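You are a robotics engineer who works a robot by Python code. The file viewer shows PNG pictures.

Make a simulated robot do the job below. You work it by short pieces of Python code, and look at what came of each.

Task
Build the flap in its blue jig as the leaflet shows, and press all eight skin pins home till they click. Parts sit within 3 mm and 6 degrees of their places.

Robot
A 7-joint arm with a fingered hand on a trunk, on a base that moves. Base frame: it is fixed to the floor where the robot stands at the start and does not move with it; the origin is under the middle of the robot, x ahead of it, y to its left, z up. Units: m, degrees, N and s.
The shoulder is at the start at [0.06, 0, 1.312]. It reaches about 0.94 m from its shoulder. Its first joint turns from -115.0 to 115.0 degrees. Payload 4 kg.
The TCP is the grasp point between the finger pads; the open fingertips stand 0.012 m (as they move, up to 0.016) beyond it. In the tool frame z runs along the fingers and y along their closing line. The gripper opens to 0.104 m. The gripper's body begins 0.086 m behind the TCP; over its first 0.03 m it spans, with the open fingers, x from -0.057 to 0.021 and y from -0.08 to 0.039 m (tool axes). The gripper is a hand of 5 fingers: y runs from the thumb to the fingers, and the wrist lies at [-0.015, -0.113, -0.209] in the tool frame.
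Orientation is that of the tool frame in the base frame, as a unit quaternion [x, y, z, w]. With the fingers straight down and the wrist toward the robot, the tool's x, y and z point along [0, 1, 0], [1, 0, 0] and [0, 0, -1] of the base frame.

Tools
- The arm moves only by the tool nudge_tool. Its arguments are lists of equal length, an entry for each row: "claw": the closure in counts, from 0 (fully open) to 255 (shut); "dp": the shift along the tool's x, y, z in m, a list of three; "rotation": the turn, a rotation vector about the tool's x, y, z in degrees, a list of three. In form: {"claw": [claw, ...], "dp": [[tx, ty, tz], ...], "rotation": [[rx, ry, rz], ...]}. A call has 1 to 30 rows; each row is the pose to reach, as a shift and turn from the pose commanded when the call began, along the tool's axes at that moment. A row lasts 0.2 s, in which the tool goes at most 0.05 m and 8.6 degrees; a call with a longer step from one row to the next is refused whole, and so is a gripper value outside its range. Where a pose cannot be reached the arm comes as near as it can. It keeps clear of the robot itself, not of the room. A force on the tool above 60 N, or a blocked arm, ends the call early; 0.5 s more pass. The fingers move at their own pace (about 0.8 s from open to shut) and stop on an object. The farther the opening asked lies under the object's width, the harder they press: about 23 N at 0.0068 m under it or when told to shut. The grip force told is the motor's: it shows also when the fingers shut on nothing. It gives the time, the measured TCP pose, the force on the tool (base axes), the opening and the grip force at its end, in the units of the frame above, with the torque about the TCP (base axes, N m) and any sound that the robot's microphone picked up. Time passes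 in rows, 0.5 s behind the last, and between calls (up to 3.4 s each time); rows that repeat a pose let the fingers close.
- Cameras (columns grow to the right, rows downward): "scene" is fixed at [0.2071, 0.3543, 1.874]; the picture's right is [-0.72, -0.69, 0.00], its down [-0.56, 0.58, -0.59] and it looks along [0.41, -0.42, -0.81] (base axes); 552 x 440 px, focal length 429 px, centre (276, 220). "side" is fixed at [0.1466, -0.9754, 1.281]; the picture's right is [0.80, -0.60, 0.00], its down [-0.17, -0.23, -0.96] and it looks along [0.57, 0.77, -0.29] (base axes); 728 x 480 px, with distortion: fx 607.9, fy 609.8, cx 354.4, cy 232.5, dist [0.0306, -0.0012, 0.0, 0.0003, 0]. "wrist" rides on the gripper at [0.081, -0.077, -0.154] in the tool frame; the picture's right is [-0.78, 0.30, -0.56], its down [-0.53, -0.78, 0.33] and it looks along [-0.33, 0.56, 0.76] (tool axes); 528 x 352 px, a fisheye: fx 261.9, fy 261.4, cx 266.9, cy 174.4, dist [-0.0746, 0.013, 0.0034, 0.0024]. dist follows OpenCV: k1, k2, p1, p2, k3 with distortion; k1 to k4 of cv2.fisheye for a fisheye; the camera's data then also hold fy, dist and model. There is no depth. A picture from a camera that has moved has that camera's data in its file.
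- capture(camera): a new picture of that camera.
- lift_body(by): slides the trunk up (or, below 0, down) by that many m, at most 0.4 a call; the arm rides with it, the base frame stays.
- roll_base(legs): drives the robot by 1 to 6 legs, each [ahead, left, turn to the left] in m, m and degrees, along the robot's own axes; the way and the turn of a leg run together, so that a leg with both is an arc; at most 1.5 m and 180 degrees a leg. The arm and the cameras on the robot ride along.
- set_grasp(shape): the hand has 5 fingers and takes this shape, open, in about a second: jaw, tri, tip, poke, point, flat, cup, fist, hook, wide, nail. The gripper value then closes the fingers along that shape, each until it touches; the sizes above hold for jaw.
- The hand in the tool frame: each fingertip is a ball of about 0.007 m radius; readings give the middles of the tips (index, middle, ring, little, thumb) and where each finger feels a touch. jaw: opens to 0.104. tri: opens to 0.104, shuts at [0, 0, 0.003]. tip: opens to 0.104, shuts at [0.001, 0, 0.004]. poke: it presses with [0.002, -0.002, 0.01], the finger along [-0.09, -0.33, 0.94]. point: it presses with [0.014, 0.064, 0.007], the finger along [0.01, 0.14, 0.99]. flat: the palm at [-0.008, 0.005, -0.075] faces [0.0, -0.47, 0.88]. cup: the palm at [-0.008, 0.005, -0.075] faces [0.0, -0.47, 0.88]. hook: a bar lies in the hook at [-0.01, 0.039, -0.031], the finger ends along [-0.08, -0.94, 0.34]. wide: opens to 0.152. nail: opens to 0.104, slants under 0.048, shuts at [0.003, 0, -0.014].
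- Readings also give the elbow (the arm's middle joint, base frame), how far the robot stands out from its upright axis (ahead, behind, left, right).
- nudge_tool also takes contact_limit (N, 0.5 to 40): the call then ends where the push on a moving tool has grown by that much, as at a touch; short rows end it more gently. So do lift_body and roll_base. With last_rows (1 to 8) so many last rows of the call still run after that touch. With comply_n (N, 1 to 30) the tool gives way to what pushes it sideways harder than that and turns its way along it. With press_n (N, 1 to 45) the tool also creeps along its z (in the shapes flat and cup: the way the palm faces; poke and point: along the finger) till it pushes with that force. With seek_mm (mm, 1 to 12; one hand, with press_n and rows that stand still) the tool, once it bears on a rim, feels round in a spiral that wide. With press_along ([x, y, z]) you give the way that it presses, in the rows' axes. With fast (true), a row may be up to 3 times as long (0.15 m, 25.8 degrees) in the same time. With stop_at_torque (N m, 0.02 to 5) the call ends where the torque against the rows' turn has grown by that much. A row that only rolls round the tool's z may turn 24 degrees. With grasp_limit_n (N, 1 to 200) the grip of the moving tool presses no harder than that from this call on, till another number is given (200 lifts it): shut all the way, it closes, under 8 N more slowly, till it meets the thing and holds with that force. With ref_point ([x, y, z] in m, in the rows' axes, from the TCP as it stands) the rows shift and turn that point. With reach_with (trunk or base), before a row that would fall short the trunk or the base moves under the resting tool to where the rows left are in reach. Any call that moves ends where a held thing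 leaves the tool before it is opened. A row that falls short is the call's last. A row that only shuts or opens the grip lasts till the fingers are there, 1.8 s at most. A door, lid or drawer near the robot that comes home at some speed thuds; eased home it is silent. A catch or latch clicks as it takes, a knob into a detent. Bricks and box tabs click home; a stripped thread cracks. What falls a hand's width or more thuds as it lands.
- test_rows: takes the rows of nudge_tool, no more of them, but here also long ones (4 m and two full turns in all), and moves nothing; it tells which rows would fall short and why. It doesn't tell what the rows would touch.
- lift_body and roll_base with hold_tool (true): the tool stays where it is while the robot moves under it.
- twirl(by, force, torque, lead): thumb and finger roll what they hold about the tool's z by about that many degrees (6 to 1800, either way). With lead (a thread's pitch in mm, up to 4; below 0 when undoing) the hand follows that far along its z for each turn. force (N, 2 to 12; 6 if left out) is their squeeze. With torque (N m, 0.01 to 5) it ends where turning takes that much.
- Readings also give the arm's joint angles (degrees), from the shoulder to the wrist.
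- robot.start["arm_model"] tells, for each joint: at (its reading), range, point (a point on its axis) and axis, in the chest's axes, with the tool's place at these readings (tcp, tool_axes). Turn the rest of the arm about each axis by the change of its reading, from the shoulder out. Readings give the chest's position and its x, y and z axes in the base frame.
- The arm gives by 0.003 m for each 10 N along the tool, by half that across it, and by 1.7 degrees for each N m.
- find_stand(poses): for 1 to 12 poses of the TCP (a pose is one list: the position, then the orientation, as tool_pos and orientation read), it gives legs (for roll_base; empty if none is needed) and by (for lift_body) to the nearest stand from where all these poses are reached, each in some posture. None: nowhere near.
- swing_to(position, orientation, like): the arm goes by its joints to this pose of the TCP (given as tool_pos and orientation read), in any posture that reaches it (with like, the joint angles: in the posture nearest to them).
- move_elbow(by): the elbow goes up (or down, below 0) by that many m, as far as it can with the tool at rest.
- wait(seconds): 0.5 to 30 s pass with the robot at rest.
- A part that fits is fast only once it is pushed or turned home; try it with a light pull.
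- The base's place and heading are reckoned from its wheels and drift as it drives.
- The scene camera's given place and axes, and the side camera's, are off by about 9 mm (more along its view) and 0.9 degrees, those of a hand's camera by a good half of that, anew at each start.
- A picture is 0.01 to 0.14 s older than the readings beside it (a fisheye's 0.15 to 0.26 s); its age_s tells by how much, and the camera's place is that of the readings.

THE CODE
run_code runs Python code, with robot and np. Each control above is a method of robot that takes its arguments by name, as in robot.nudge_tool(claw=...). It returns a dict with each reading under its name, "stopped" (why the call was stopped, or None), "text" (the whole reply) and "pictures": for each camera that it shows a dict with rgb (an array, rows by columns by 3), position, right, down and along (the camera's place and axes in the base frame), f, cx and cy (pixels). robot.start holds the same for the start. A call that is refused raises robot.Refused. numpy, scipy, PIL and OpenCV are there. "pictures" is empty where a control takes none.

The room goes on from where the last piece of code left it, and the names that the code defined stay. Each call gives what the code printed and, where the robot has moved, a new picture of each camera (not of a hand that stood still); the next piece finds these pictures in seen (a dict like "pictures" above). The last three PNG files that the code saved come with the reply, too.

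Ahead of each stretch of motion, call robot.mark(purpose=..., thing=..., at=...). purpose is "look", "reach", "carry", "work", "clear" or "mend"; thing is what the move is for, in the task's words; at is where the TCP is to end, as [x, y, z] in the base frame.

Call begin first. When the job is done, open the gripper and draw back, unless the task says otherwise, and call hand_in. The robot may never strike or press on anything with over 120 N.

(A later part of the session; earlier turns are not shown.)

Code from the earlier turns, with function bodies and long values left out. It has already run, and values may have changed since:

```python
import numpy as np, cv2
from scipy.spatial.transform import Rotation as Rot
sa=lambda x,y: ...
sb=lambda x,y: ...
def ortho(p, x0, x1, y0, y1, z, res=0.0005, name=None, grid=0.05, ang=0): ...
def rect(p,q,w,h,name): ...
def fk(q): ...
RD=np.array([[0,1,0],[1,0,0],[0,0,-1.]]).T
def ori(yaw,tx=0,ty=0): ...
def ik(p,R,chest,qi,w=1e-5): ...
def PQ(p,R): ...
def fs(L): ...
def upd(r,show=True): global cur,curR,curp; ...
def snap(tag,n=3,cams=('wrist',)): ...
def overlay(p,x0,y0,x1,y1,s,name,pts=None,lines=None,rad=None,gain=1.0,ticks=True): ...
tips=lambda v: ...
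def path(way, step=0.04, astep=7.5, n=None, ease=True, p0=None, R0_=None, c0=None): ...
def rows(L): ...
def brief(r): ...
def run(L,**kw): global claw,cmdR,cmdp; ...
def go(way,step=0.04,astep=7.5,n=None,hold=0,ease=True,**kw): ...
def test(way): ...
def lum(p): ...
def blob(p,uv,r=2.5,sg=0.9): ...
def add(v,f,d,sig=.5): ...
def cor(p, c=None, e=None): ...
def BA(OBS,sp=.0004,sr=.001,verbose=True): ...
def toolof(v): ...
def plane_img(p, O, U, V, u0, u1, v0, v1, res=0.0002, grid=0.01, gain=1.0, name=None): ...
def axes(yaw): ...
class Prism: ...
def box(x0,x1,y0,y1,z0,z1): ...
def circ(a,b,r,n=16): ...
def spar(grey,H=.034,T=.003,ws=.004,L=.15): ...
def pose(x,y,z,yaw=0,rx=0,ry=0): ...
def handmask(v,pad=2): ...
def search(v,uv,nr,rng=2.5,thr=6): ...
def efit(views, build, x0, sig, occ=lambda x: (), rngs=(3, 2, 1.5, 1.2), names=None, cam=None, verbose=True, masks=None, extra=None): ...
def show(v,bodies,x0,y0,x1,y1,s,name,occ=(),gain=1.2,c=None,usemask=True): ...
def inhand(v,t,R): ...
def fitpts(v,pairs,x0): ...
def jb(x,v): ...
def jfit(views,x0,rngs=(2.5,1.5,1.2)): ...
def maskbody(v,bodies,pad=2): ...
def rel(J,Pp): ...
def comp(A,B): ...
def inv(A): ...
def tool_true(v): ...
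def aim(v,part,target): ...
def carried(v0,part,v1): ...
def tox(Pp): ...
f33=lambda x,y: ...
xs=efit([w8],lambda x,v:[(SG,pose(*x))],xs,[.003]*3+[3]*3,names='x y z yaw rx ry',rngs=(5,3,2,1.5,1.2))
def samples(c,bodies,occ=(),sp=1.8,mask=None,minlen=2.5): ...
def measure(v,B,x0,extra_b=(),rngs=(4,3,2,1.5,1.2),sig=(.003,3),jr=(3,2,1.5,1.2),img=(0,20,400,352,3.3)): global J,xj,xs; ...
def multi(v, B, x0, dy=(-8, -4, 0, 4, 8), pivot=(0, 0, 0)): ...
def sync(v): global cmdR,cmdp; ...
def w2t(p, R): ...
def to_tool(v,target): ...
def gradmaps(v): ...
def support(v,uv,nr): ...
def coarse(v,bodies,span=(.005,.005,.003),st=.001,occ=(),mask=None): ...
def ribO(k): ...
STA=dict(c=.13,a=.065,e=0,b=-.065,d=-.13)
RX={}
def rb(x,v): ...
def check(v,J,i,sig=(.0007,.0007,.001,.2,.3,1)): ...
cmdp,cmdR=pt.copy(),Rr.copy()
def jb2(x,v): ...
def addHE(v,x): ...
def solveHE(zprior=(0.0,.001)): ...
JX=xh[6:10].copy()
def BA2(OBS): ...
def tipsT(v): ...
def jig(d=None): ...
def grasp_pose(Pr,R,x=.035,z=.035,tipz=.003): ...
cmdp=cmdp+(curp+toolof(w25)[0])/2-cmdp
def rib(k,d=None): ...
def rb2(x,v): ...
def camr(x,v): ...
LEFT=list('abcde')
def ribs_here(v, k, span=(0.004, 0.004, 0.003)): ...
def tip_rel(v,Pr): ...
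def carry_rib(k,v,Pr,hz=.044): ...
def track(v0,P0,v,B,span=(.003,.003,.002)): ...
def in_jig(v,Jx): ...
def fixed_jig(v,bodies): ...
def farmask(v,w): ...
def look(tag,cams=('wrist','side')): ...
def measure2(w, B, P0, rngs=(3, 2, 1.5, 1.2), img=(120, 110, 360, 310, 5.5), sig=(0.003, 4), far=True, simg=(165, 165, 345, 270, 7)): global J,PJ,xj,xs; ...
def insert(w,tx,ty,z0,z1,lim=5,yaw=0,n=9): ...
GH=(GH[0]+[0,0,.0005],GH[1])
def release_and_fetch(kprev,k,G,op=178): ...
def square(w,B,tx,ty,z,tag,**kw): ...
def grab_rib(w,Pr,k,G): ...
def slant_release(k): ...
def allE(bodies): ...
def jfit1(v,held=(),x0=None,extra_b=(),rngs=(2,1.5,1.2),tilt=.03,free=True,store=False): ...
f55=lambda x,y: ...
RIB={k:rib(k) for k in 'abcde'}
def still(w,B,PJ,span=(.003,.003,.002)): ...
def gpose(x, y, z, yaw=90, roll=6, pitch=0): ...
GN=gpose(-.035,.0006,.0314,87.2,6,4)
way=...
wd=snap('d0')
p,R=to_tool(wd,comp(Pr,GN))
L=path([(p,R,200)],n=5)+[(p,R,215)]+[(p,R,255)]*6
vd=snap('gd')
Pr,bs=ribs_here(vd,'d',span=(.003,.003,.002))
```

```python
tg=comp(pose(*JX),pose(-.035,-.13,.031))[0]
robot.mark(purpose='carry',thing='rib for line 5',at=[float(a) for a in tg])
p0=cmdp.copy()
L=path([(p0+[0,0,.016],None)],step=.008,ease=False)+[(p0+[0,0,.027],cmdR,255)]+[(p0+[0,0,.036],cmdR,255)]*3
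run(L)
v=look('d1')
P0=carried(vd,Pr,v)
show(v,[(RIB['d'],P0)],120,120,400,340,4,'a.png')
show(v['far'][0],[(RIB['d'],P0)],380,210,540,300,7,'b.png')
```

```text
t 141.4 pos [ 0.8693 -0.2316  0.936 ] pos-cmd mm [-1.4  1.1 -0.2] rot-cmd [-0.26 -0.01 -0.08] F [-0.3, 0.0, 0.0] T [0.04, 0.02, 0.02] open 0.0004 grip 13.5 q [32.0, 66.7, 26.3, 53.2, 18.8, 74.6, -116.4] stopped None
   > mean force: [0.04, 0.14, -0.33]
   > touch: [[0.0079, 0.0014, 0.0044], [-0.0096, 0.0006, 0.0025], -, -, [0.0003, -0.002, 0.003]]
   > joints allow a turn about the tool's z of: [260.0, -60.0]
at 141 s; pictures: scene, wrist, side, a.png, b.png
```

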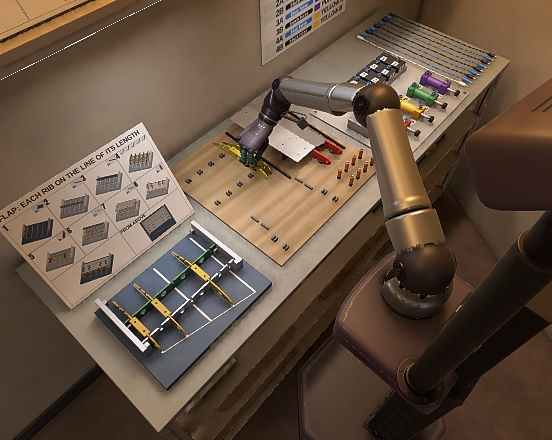

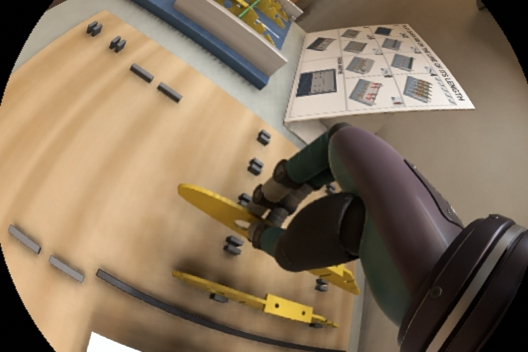

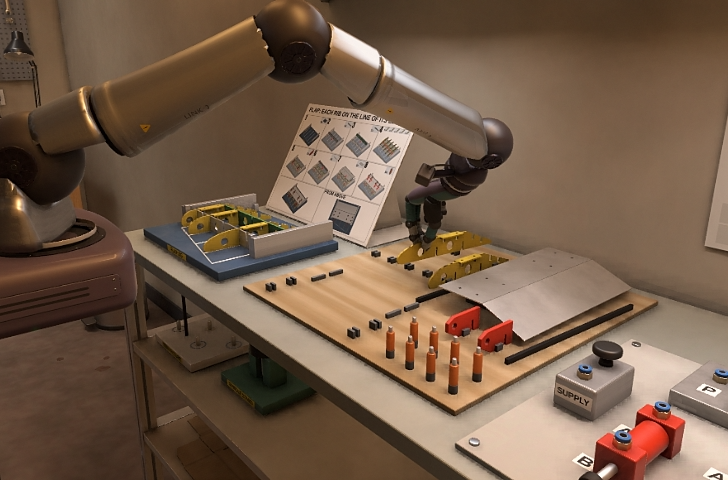

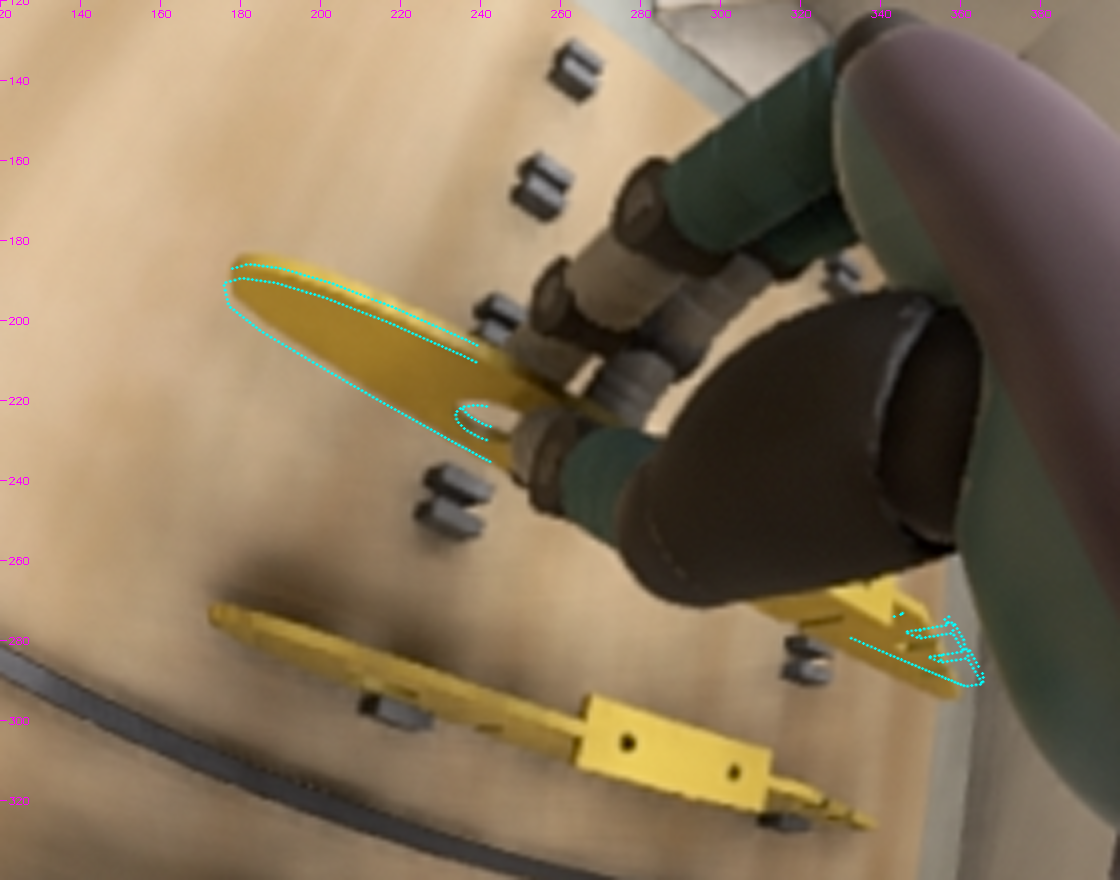

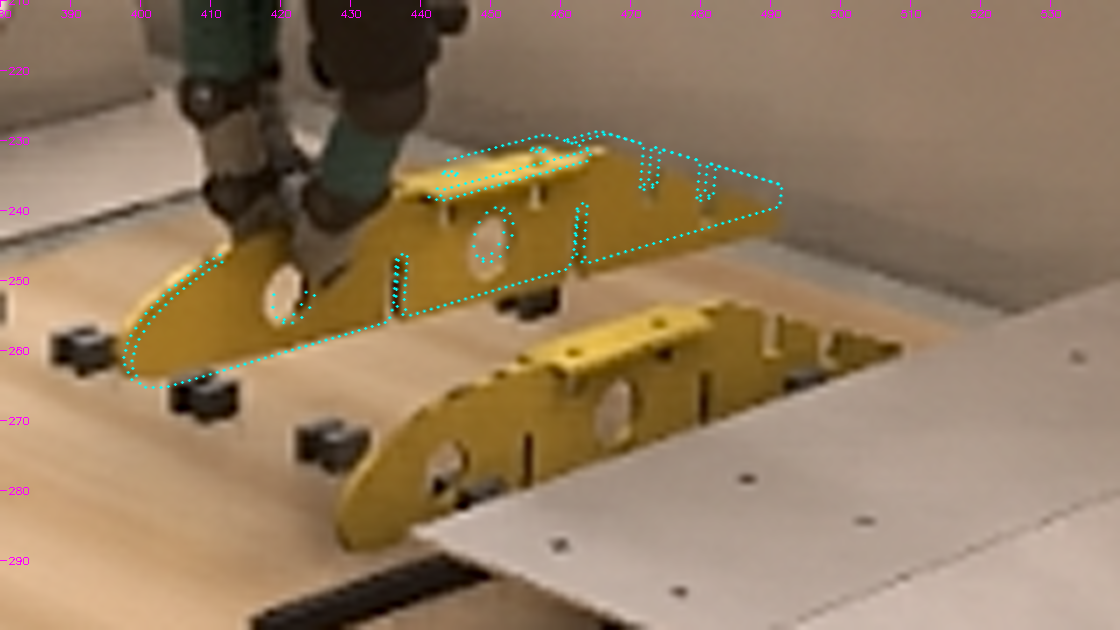

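```python
B=RIB['d']
x0=tox(comp(P0,comp(pose(-.035,0,.029),comp(pose(0,0,0,0,3,2.2),pose(.035,0,-.029)))))
x0[:3]+=coarse(v,[(B,pose(*x0))],span=(.002,.002,.002))
x=efit([v],lambda x,v:[(B,pose(*x))],x0,[.002]*3+[3]*3,rngs=(3,2,1.5,1.2),names='x y z yaw rx ry')
Pd=pose(*x); tip_rel(v,Pd)
show(v,[(B,Pd)],120,120,400,340,4,'a.png')
tgt=comp(pose(*JX),pose(0,STA['d'],.045)); p,R=aim(v,Pd,tgt); p0=cmdp.copy(); print(p,np.degrees(Rot.from_matrix(R@cmdR.T).as_rotvec()))
way=[(p0+[-.012,0,.03],None),([.77,-.21,.985],None),([.675,-.08,.99],R),(p+[.002,-.012,.018],R),(p,R)]
test(way)
```

```text
n, mad: [(156, 0.1)]
x 0.9034(0.0005), y -0.2297(0.0005), z 0.9021(0.0010), yaw 0.8020(0.2418), rx 1.2130(0.3281), ry 2.4563(0.4198)
tips in part frame mm [[-43.0, 4.5, 28.6], [-24.6, 6.3, 31.4], [-35.9, -7.6, 31.5]]
[0.6453 0.0439 0.9592] [-1.144  -2.4891  1.6116]
every row is in reach
fingertips at the last pose, as now bent (base frame): [[0.637, 0.05, 0.955], [0.655, 0.051, 0.958], [0.662, 0.035, 1.028], [0.674, 0.033, 1.033], [0.645, 0.038, 0.957]]
at 141 s; pictures: scene, wrist, side, a.png
```

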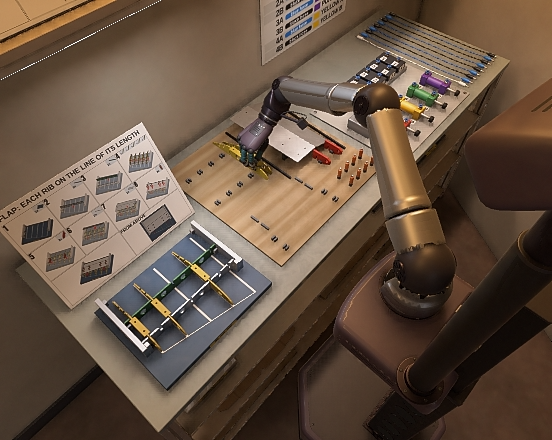

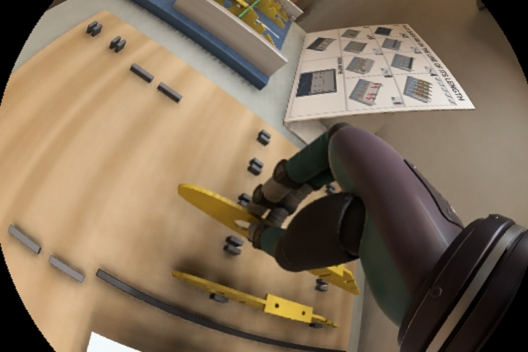

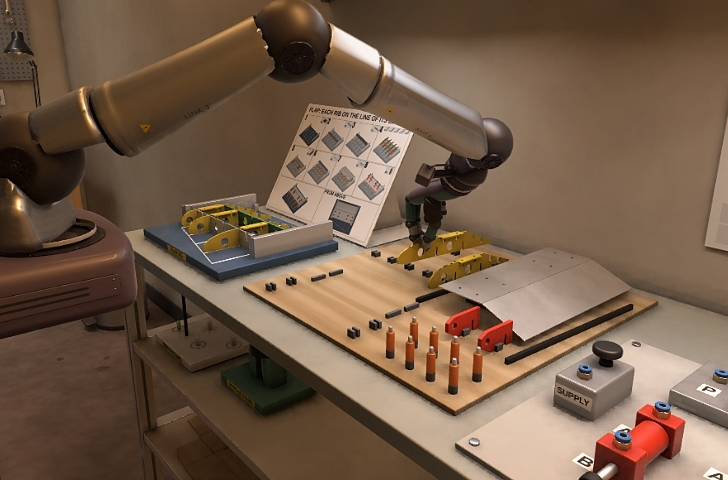

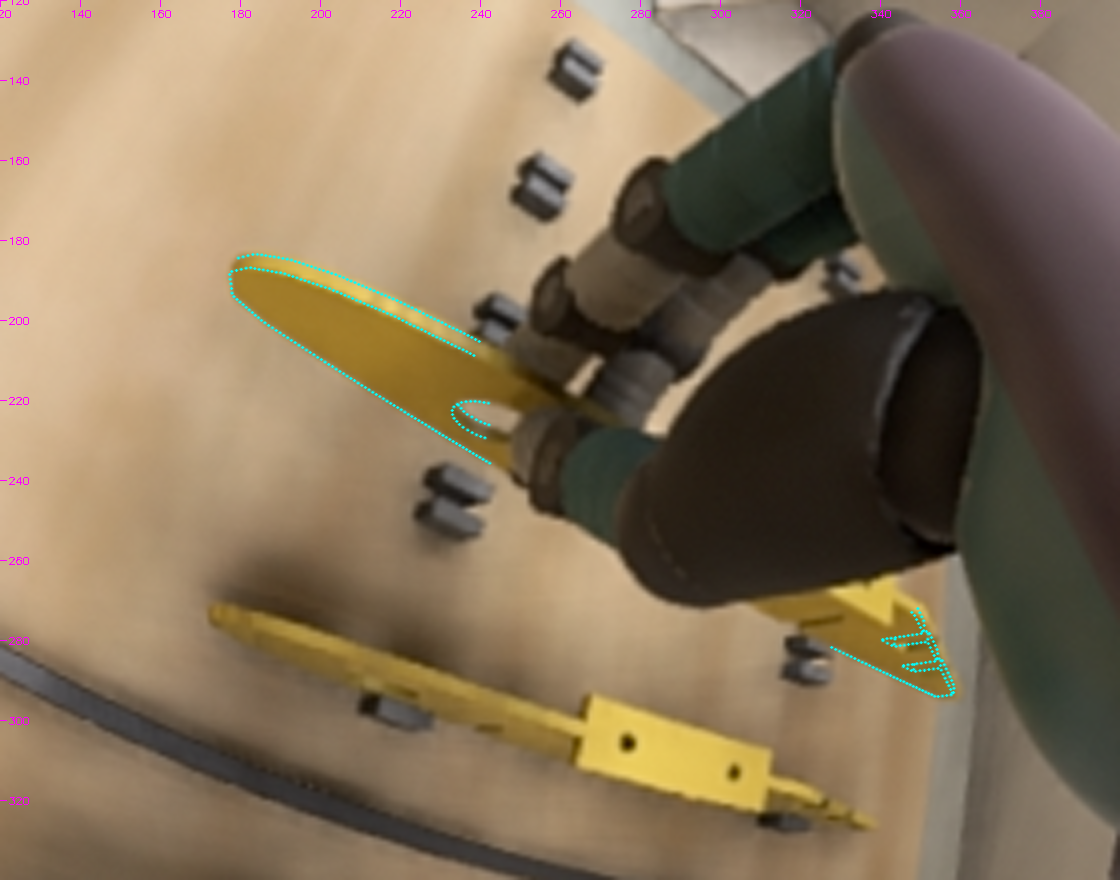

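```python
way=[(p0+[-.012,0,.03],None),([.77,-.21,.987],None),([.675,-.08,.993],R),(p+[.002,-.012,.024],R),(p+[0,0,.002],R)]
go(way,step=.032,hold=3); LEFT.remove('d')
w=look('d2'); x=measure2(w,B,pose(*track(v,Pd,w,B)),img=(130,110,400,330,4.5))
```

```text
t 145.7 pos [0.6433 0.0464 0.9595] pos-cmd mm [-2.   2.5 -1.7] rot-cmd [ 0.14 -0.02 -0.25] F [-0.2, 0.3, 0.2] T [0.03, 0.02, -0.04] open 0.0004 grip 13.7 q [27.0, 36.6, 43.8, 118.0, 39.5, 27.4, -119.8] stopped None
   > mean force: [0.07, 0.0, -0.71]
   > touch: [[0.0081, 0.0008, 0.0048], [-0.0098, 0.0011, 0.0031], -, -, [0.0003, -0.0025, 0.0028]]
   > joints allow a turn about the tool's z of: [360.0, -170.0]
n, mad: [(1822, 0.26)]
jx 0.6726(0.0001), jy 0.1772(0.0001), jz 0.8826(0.0001), jyaw 2.3310(0.0162), rx -0.0204(0.0231), ry 0.0504(0.0270)
   parts [[-0.1, 0.0, 0.0, 0.0], [0.0, -0.0, 0.0, 0.0], [-0.1, 0.0, -0.2, -0.0], [-0.0, 0.3, 0.4, 0.1], [-0.0, 0.1, -0.5, 0.0]]
n, mad: [(181, 0.13), (206, 0.28)]
x -0.0016(0.0002), y -0.1307(0.0001), z 0.0494(0.0002), yaw -0.2921(0.0693), rx 0.6844(0.2511), ry 0.7527(0.1102)
JIG mm [  -1.64 -130.75   49.39] yaw rx ry [-0.29  0.68  0.75]
in hand [-30.9  -3.4  32.7] [88.8 -4.8  7.5]
at 146 s; pictures: scene, wrist, side, a.png, b.png
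```

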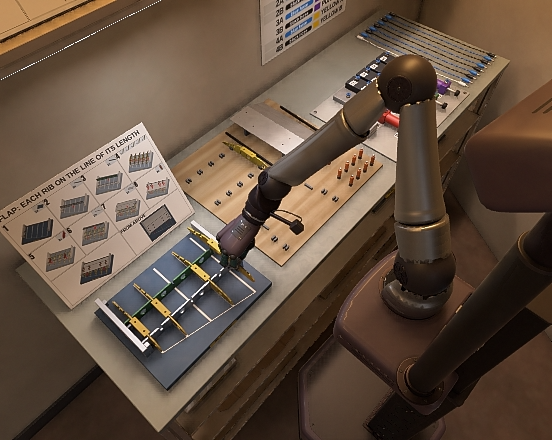

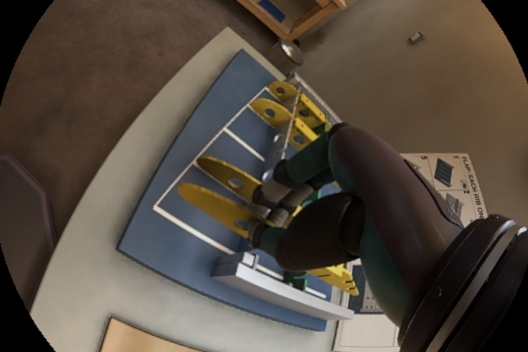

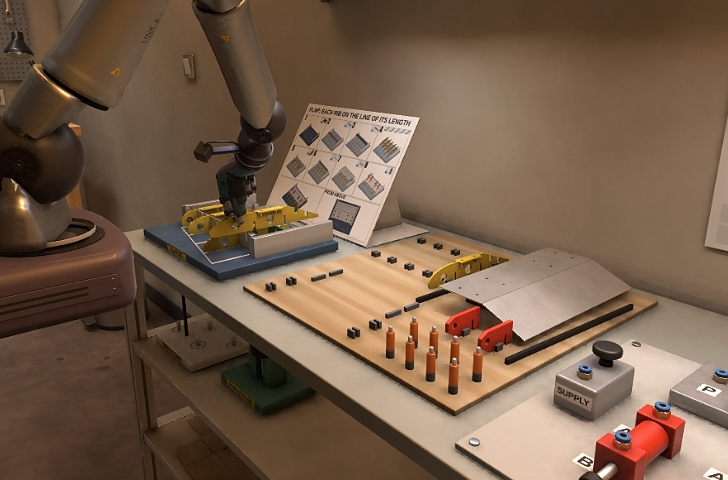

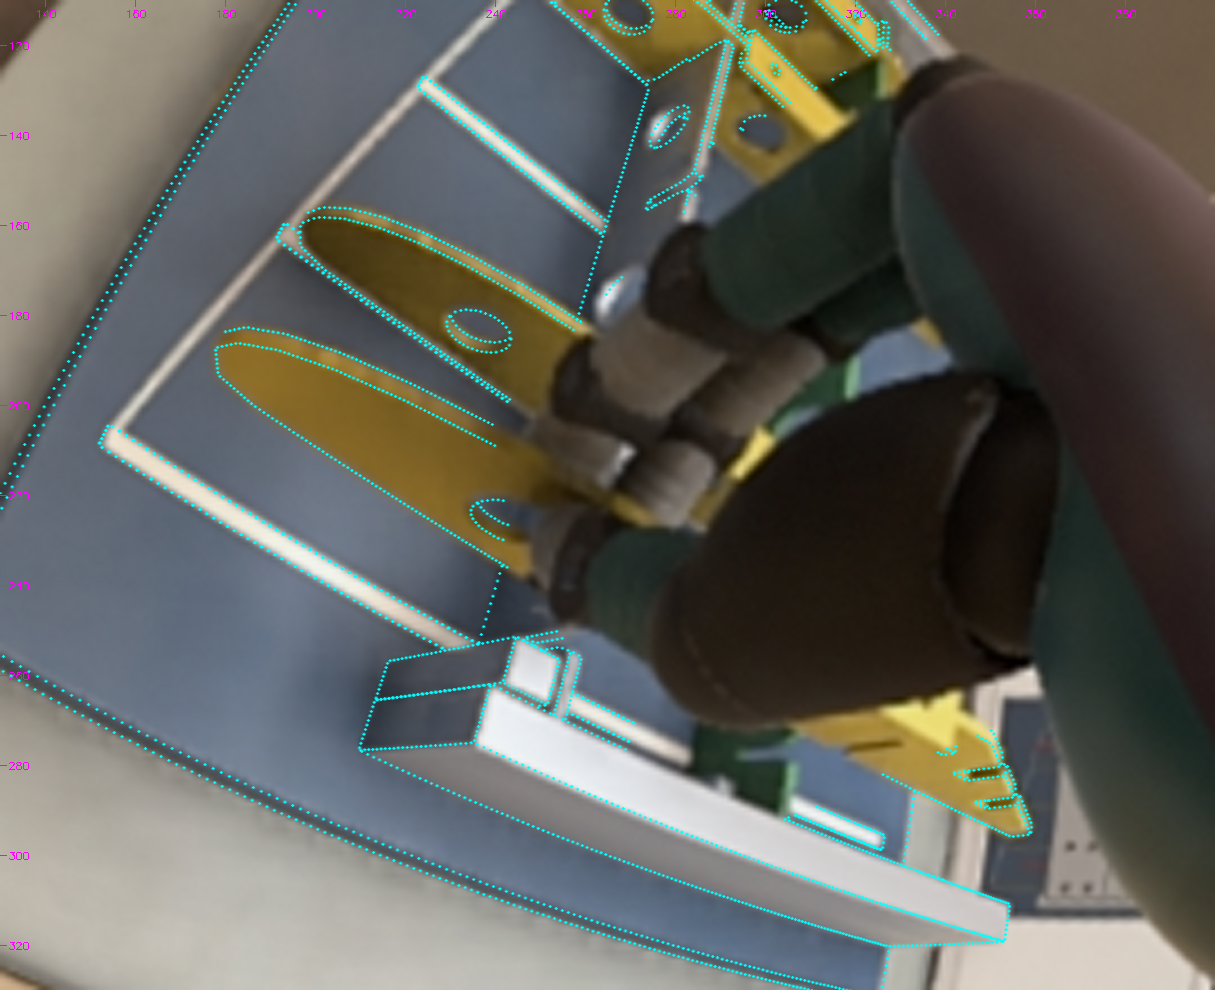

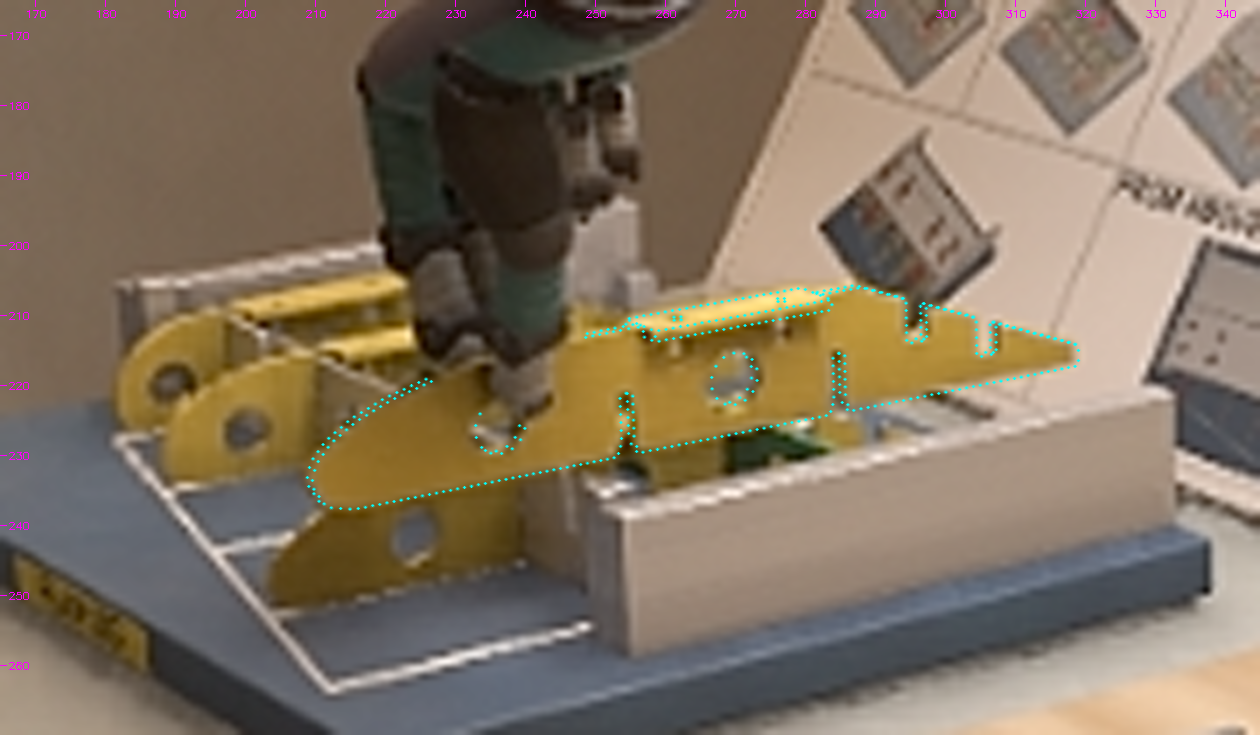

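```python
w,x=square(w,B,0,STA['d'],.039,'d3',img=(130,110,400,330,4.5))
```

```text
t 147.2 pos [0.6451 0.046  0.9511] pos-cmd mm [-1.4  1.2  0.7] rot-cmd [ 0.08  0.38 -0.03] F [0.4, -0.4, 0.4] T [-0.02, 0.04, -0.01] open 0.0004 grip 13.7 q [26.2, 38.1, 43.2, 117.8, 38.6, 26.0, -120.5] stopped None
   > mean force: [0.21, -0.45, -0.34]
   > touch: [[0.0086, 0.0008, 0.0038], [-0.0093, 0.001, 0.0032], -, -, [0.0001, -0.002, 0.0036]]
   > joints allow a turn about the tool's z of: [360.0, -170.0]
n, mad: [(1781, 0.26)]
jx 0.6726(0.0001), jy 0.1777(0.0001), jz 0.8822(0.0001), jyaw 2.3506(0.0162), rx -0.0103(0.0230), ry 0.0444(0.0271)
   parts [[-0.0, 0.0, 0.1, 0.0], [-0.0, 0.0, -0.1, -0.0], [-0.1, 0.0, -0.1, -0.0], [-0.0, 0.3, 0.4, 0.1], [-0.0, 0.1, -0.5, 0.0]]
n, mad: [(176, 0.14), (198, 0.27)]
x -0.0003(0.0002), y -0.1310(0.0001), z 0.0398(0.0002), yaw 0.1128(0.0706), rx 0.0733(0.2540), ry 0.3693(0.1148)
JIG mm [  -0.27 -131.01   39.85] yaw rx ry [0.11 0.07 0.37]
in hand [-30.8  -3.2  33.4] [88.8 -4.7  7.5]
at 147 s; pictures: scene, wrist, side, a.png, b.png
```

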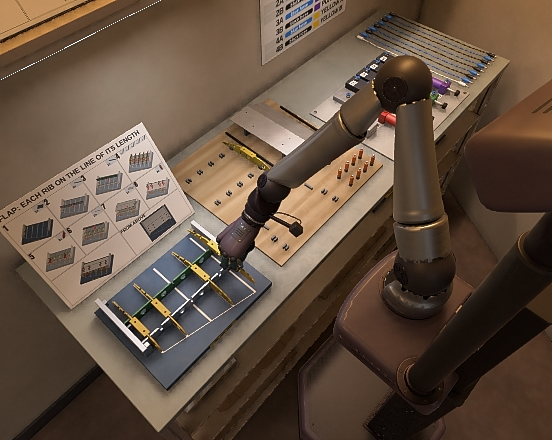

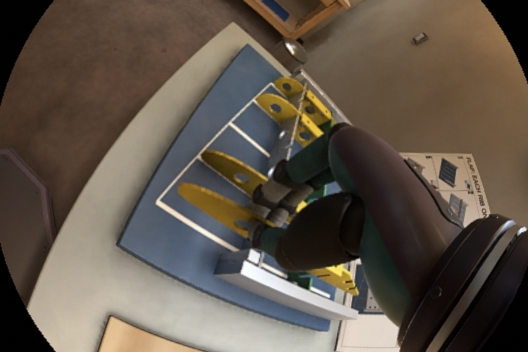

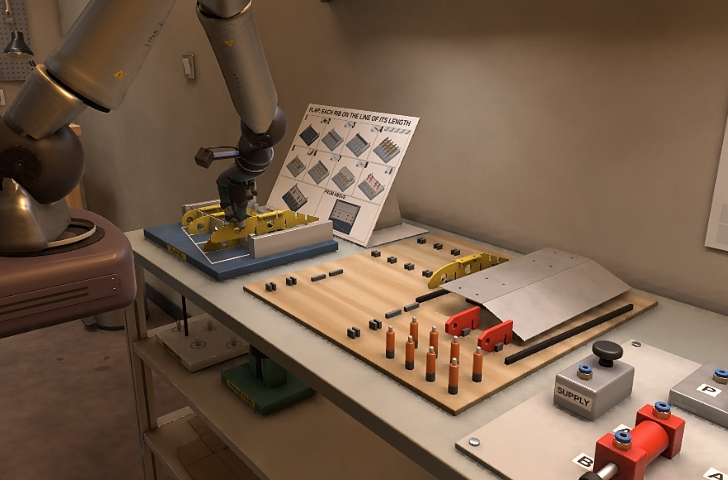

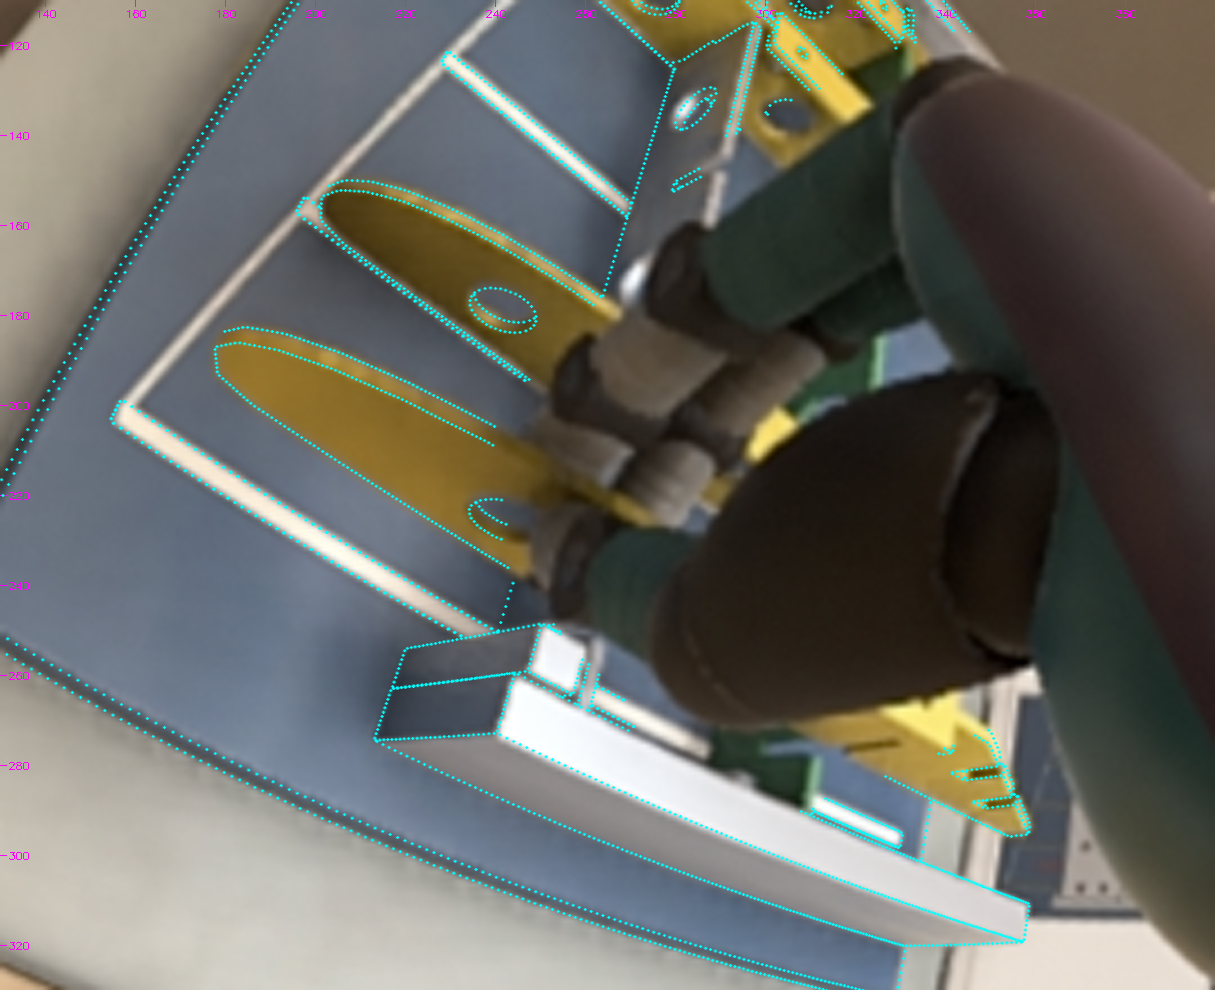

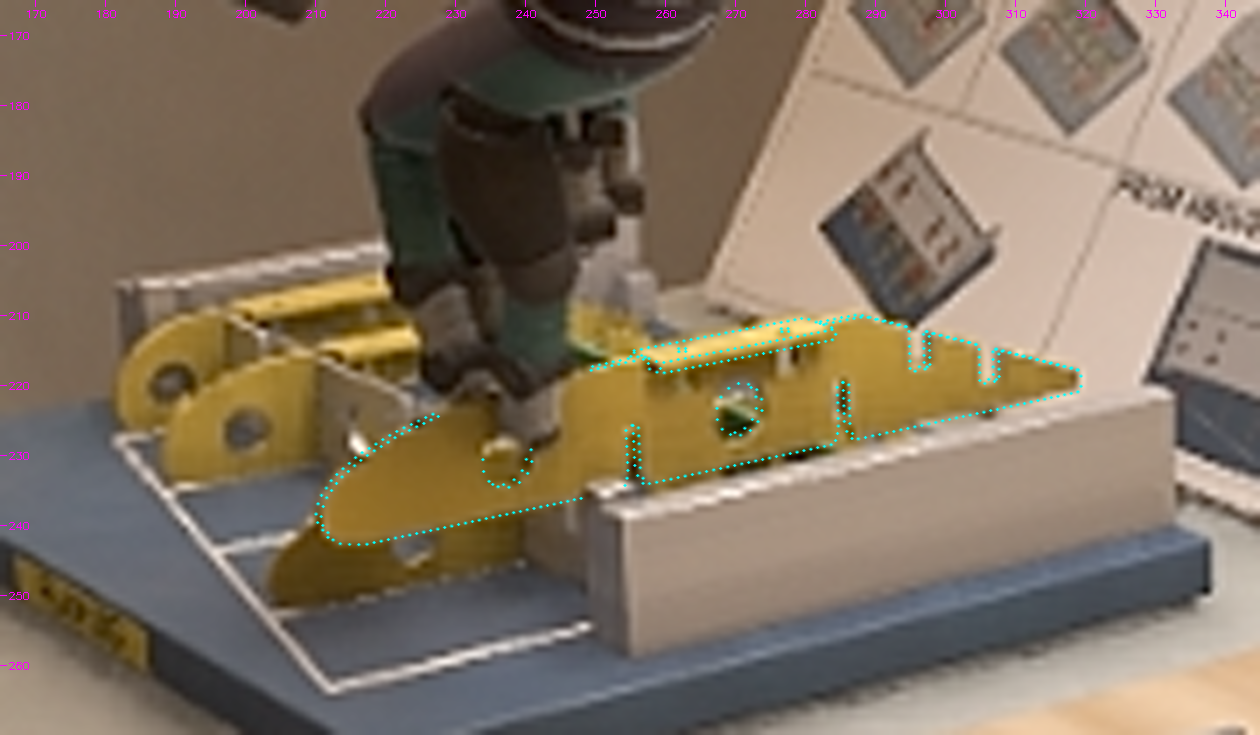

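```python
r=insert(w,0,STA['d']+.0002,.0375,.012,lim=4,n=6)
w0=w; w=look('d4'); x=measure2(w,B,pose(*track(w0,pose(*xs),w,B)),img=(130,110,400,330,4.5))
```

```text
t 149.4 pos [0.646  0.0468 0.9218] pos-cmd mm [-0.5  0.7 -0.5] rot-cmd [0.26 0.07 0.06] F [-0.2, -0.1, -0.5] T [0.02, 0.02, 0.02] open 0.0004 grip 14.1 q [26.5, 43.8, 43.5, 118.0, 38.0, 21.1, -124.0] stopped None
   > mean force: [-0.3, 0.07, -0.55]
   > touch: [[0.0082, 0.001, 0.0036], [-0.0109, 0.0011, 0.0036], -, -, [-0.0003, -0.0019, 0.0029]]
   > joints allow a turn about the tool's z of: [360.0, -170.0]
n, mad: [(1586, 0.27)]
jx 0.6739(0.0001), jy 0.1770(0.0001), jz 0.8825(0.0001), jyaw 2.2931(0.0166), rx -0.0345(0.0232), ry 0.0604(0.0265)
   parts [[0.2, 0.0, 1.3, 0.1], [0.0, -0.0, 0.2, 0.0], [-0.1, 0.0, -0.1, 0.0], [-0.0, 0.3, 0.4, 0.1], [-0.0, 0.1, -0.5, 0.0]]
n, mad: [(171, 0.13), (118, 0.27)]
x 0.0005(0.0002), y -0.1312(0.0001), z 0.0112(0.0002), yaw 0.6321(0.0842), rx 0.1140(0.2566), ry 0.3965(0.1475)
JIG mm [   0.46 -131.22   11.2 ] yaw rx ry [0.63 0.11 0.4 ]
in hand [-30.6  -3.1  33. ] [88.3 -4.5  8.2]
at 149 s; pictures: scene, wrist, side, a.png, b.png
```

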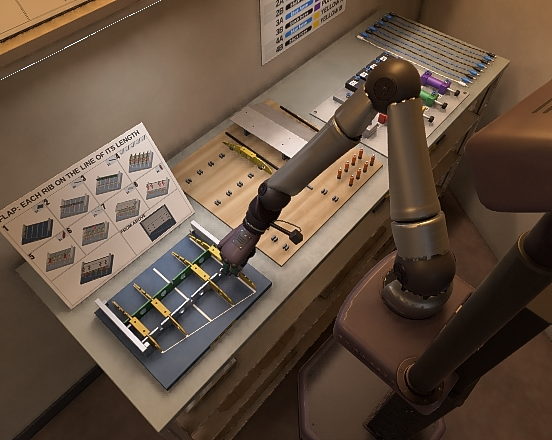

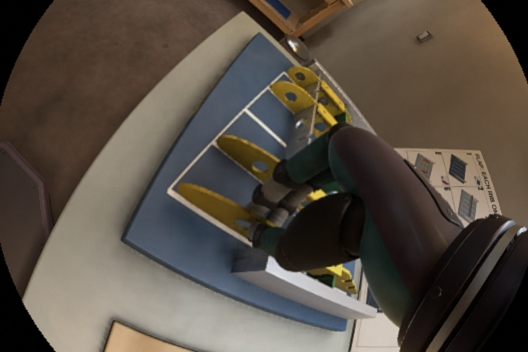

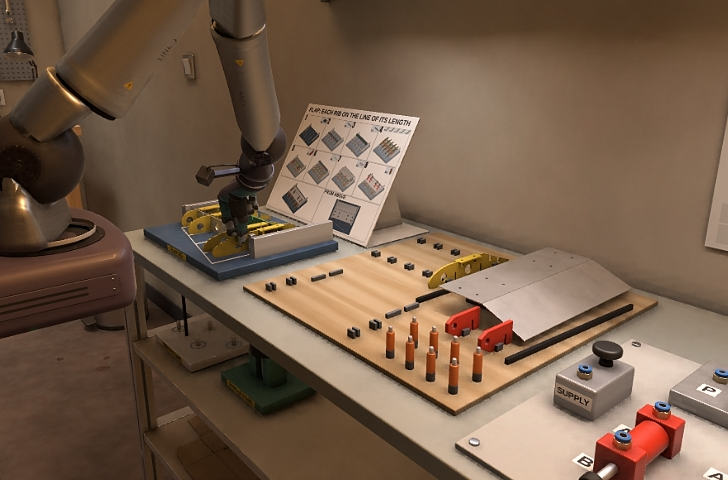

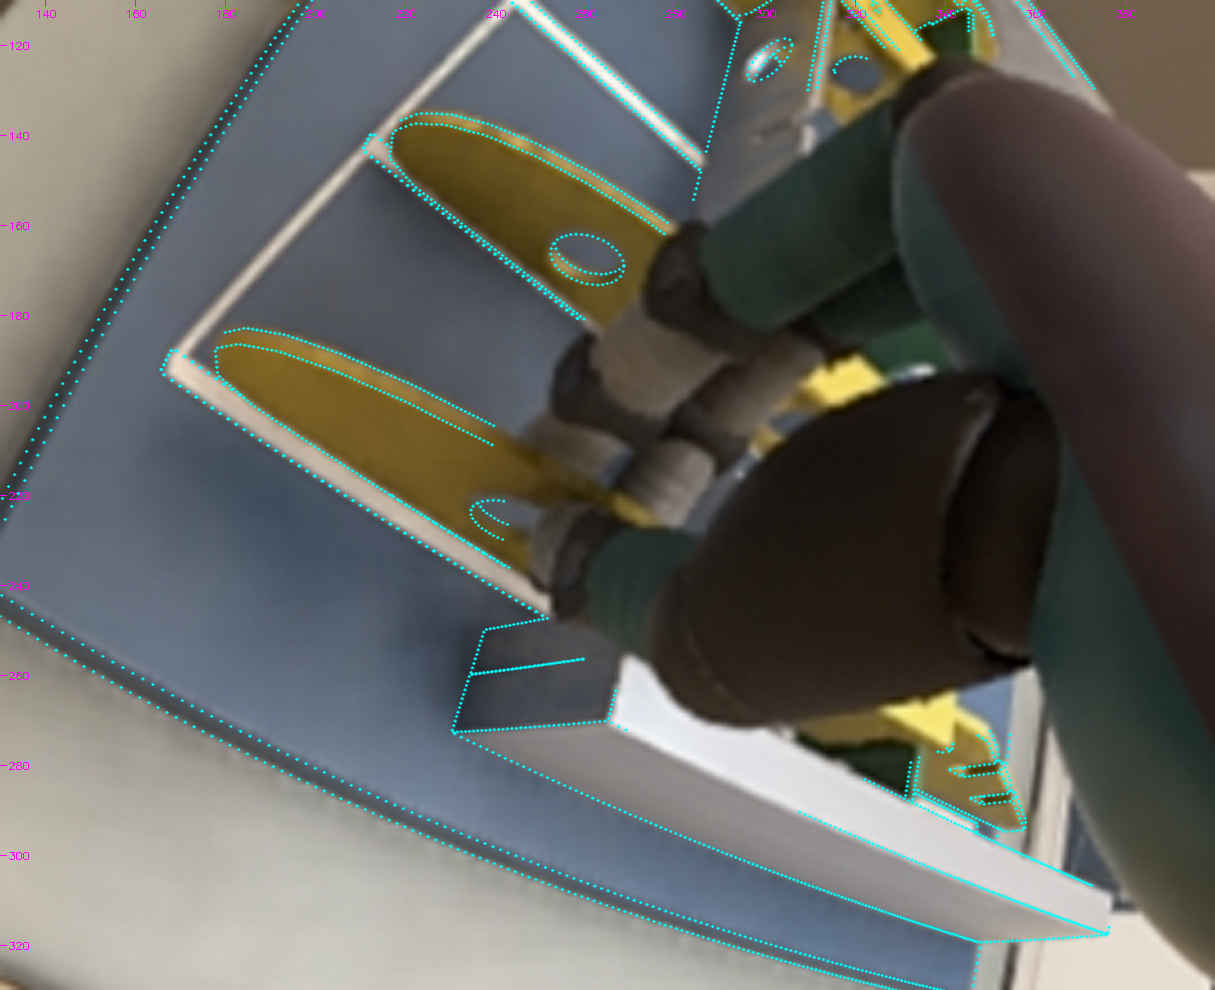

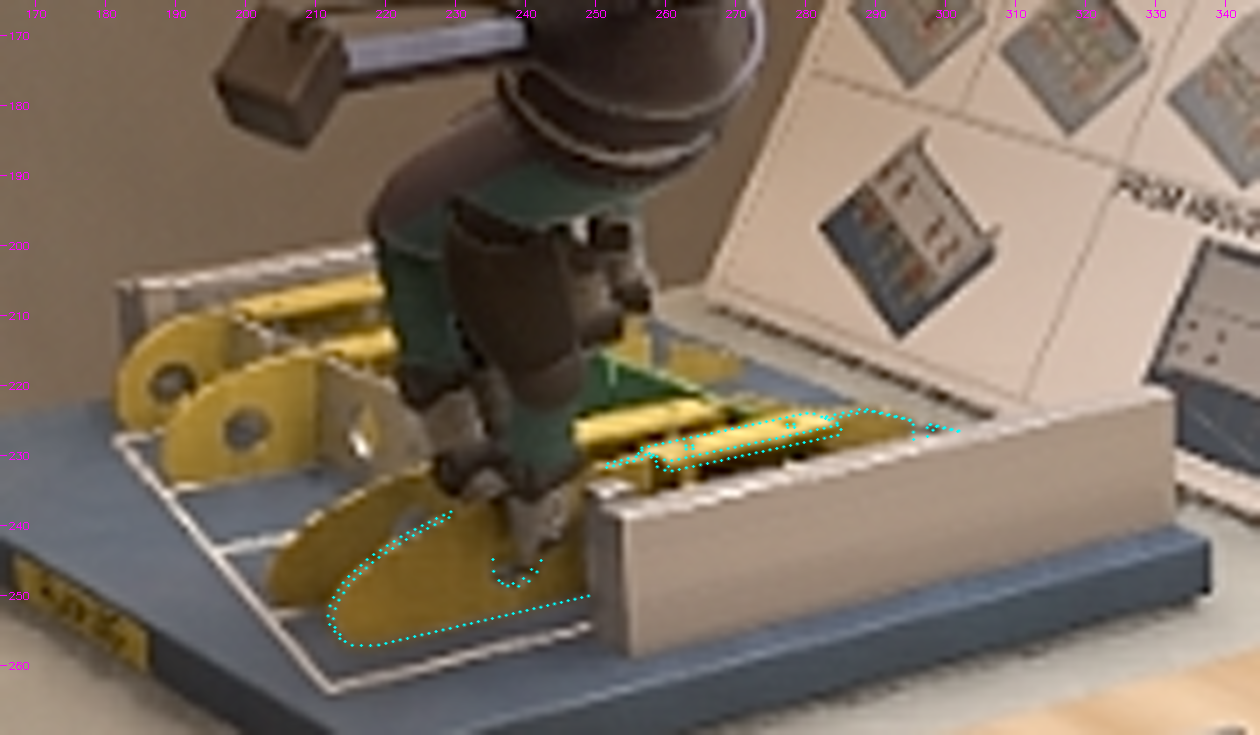

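```python
p2=cmdp+[-.0003,.0008,-.013]
go([(p2,cmdR)],n=4,ease=False,hold=2,contact_limit=4)
w0=w; w=look('d5'); x=measure2(w,B,pose(*track(w0,pose(*xs),w,B)),img=(130,110,400,330,4.5))
```

```text
t 151.0 pos [0.6456 0.0468 0.912 ] pos-cmd mm [0. 0. 0.] rot-cmd [0.26 0.07 0.06] F [-0.7, -0.4, -0.4] T [0.02, 0.03, 0.03] open 0.0004 grip 13.8 q [26.3, 46.0, 43.5, 117.8, 37.6, 19.4, -124.8] stopped stopped in row 6: the force on the tool changed by as much as was asked; the commanded pose now lies on the row's line, as far along as the tool got
   > mean force: [0.7, 0.12, 4.56]
   > touch: [[0.0077, 0.0004, 0.0039], [-0.0096, 0.0014, 0.0029], -, -, [0.0001, -0.0022, 0.0034]]
   > joints allow a turn about the tool's z of: [360.0, -170.0]
   > stopped in row 6: the force on the tool changed by as much as was asked; the commanded pose now lies on the row's line, as far along as the tool got
n, mad: [(1516, 0.26)]
jx 0.6727(0.0001), jy 0.1773(0.0000), jz 0.8808(0.0001), jyaw 2.3549(0.0167), rx 0.0219(0.0234), ry 0.0401(0.0266)
   parts [[0.0, 0.1, 0.3, 0.0], [-0.0, 0.0, -0.3, -0.0], [-0.1, 0.1, -0.3, 0.0], [-0.1, 0.1, 0.1, 0.0], [0.1, 0.1, -0.8, 0.1]]
n, mad: [(150, 0.13), (70, 0.17)]
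x -0.0002(0.0003), y -0.1294(0.0002), z 0.0007(0.0002), yaw 0.7131(0.1302), rx 1.4706(0.2671), ry 1.0201(0.1694)
JIG mm [  -0.23 -129.4     0.69] yaw rx ry [0.71 1.47 1.02]
in hand [-29.7  -2.6  32.5] [88.5 -3.2  8.8]
at 151 s; pictures: scene, wrist, side, a.png, b.png
```

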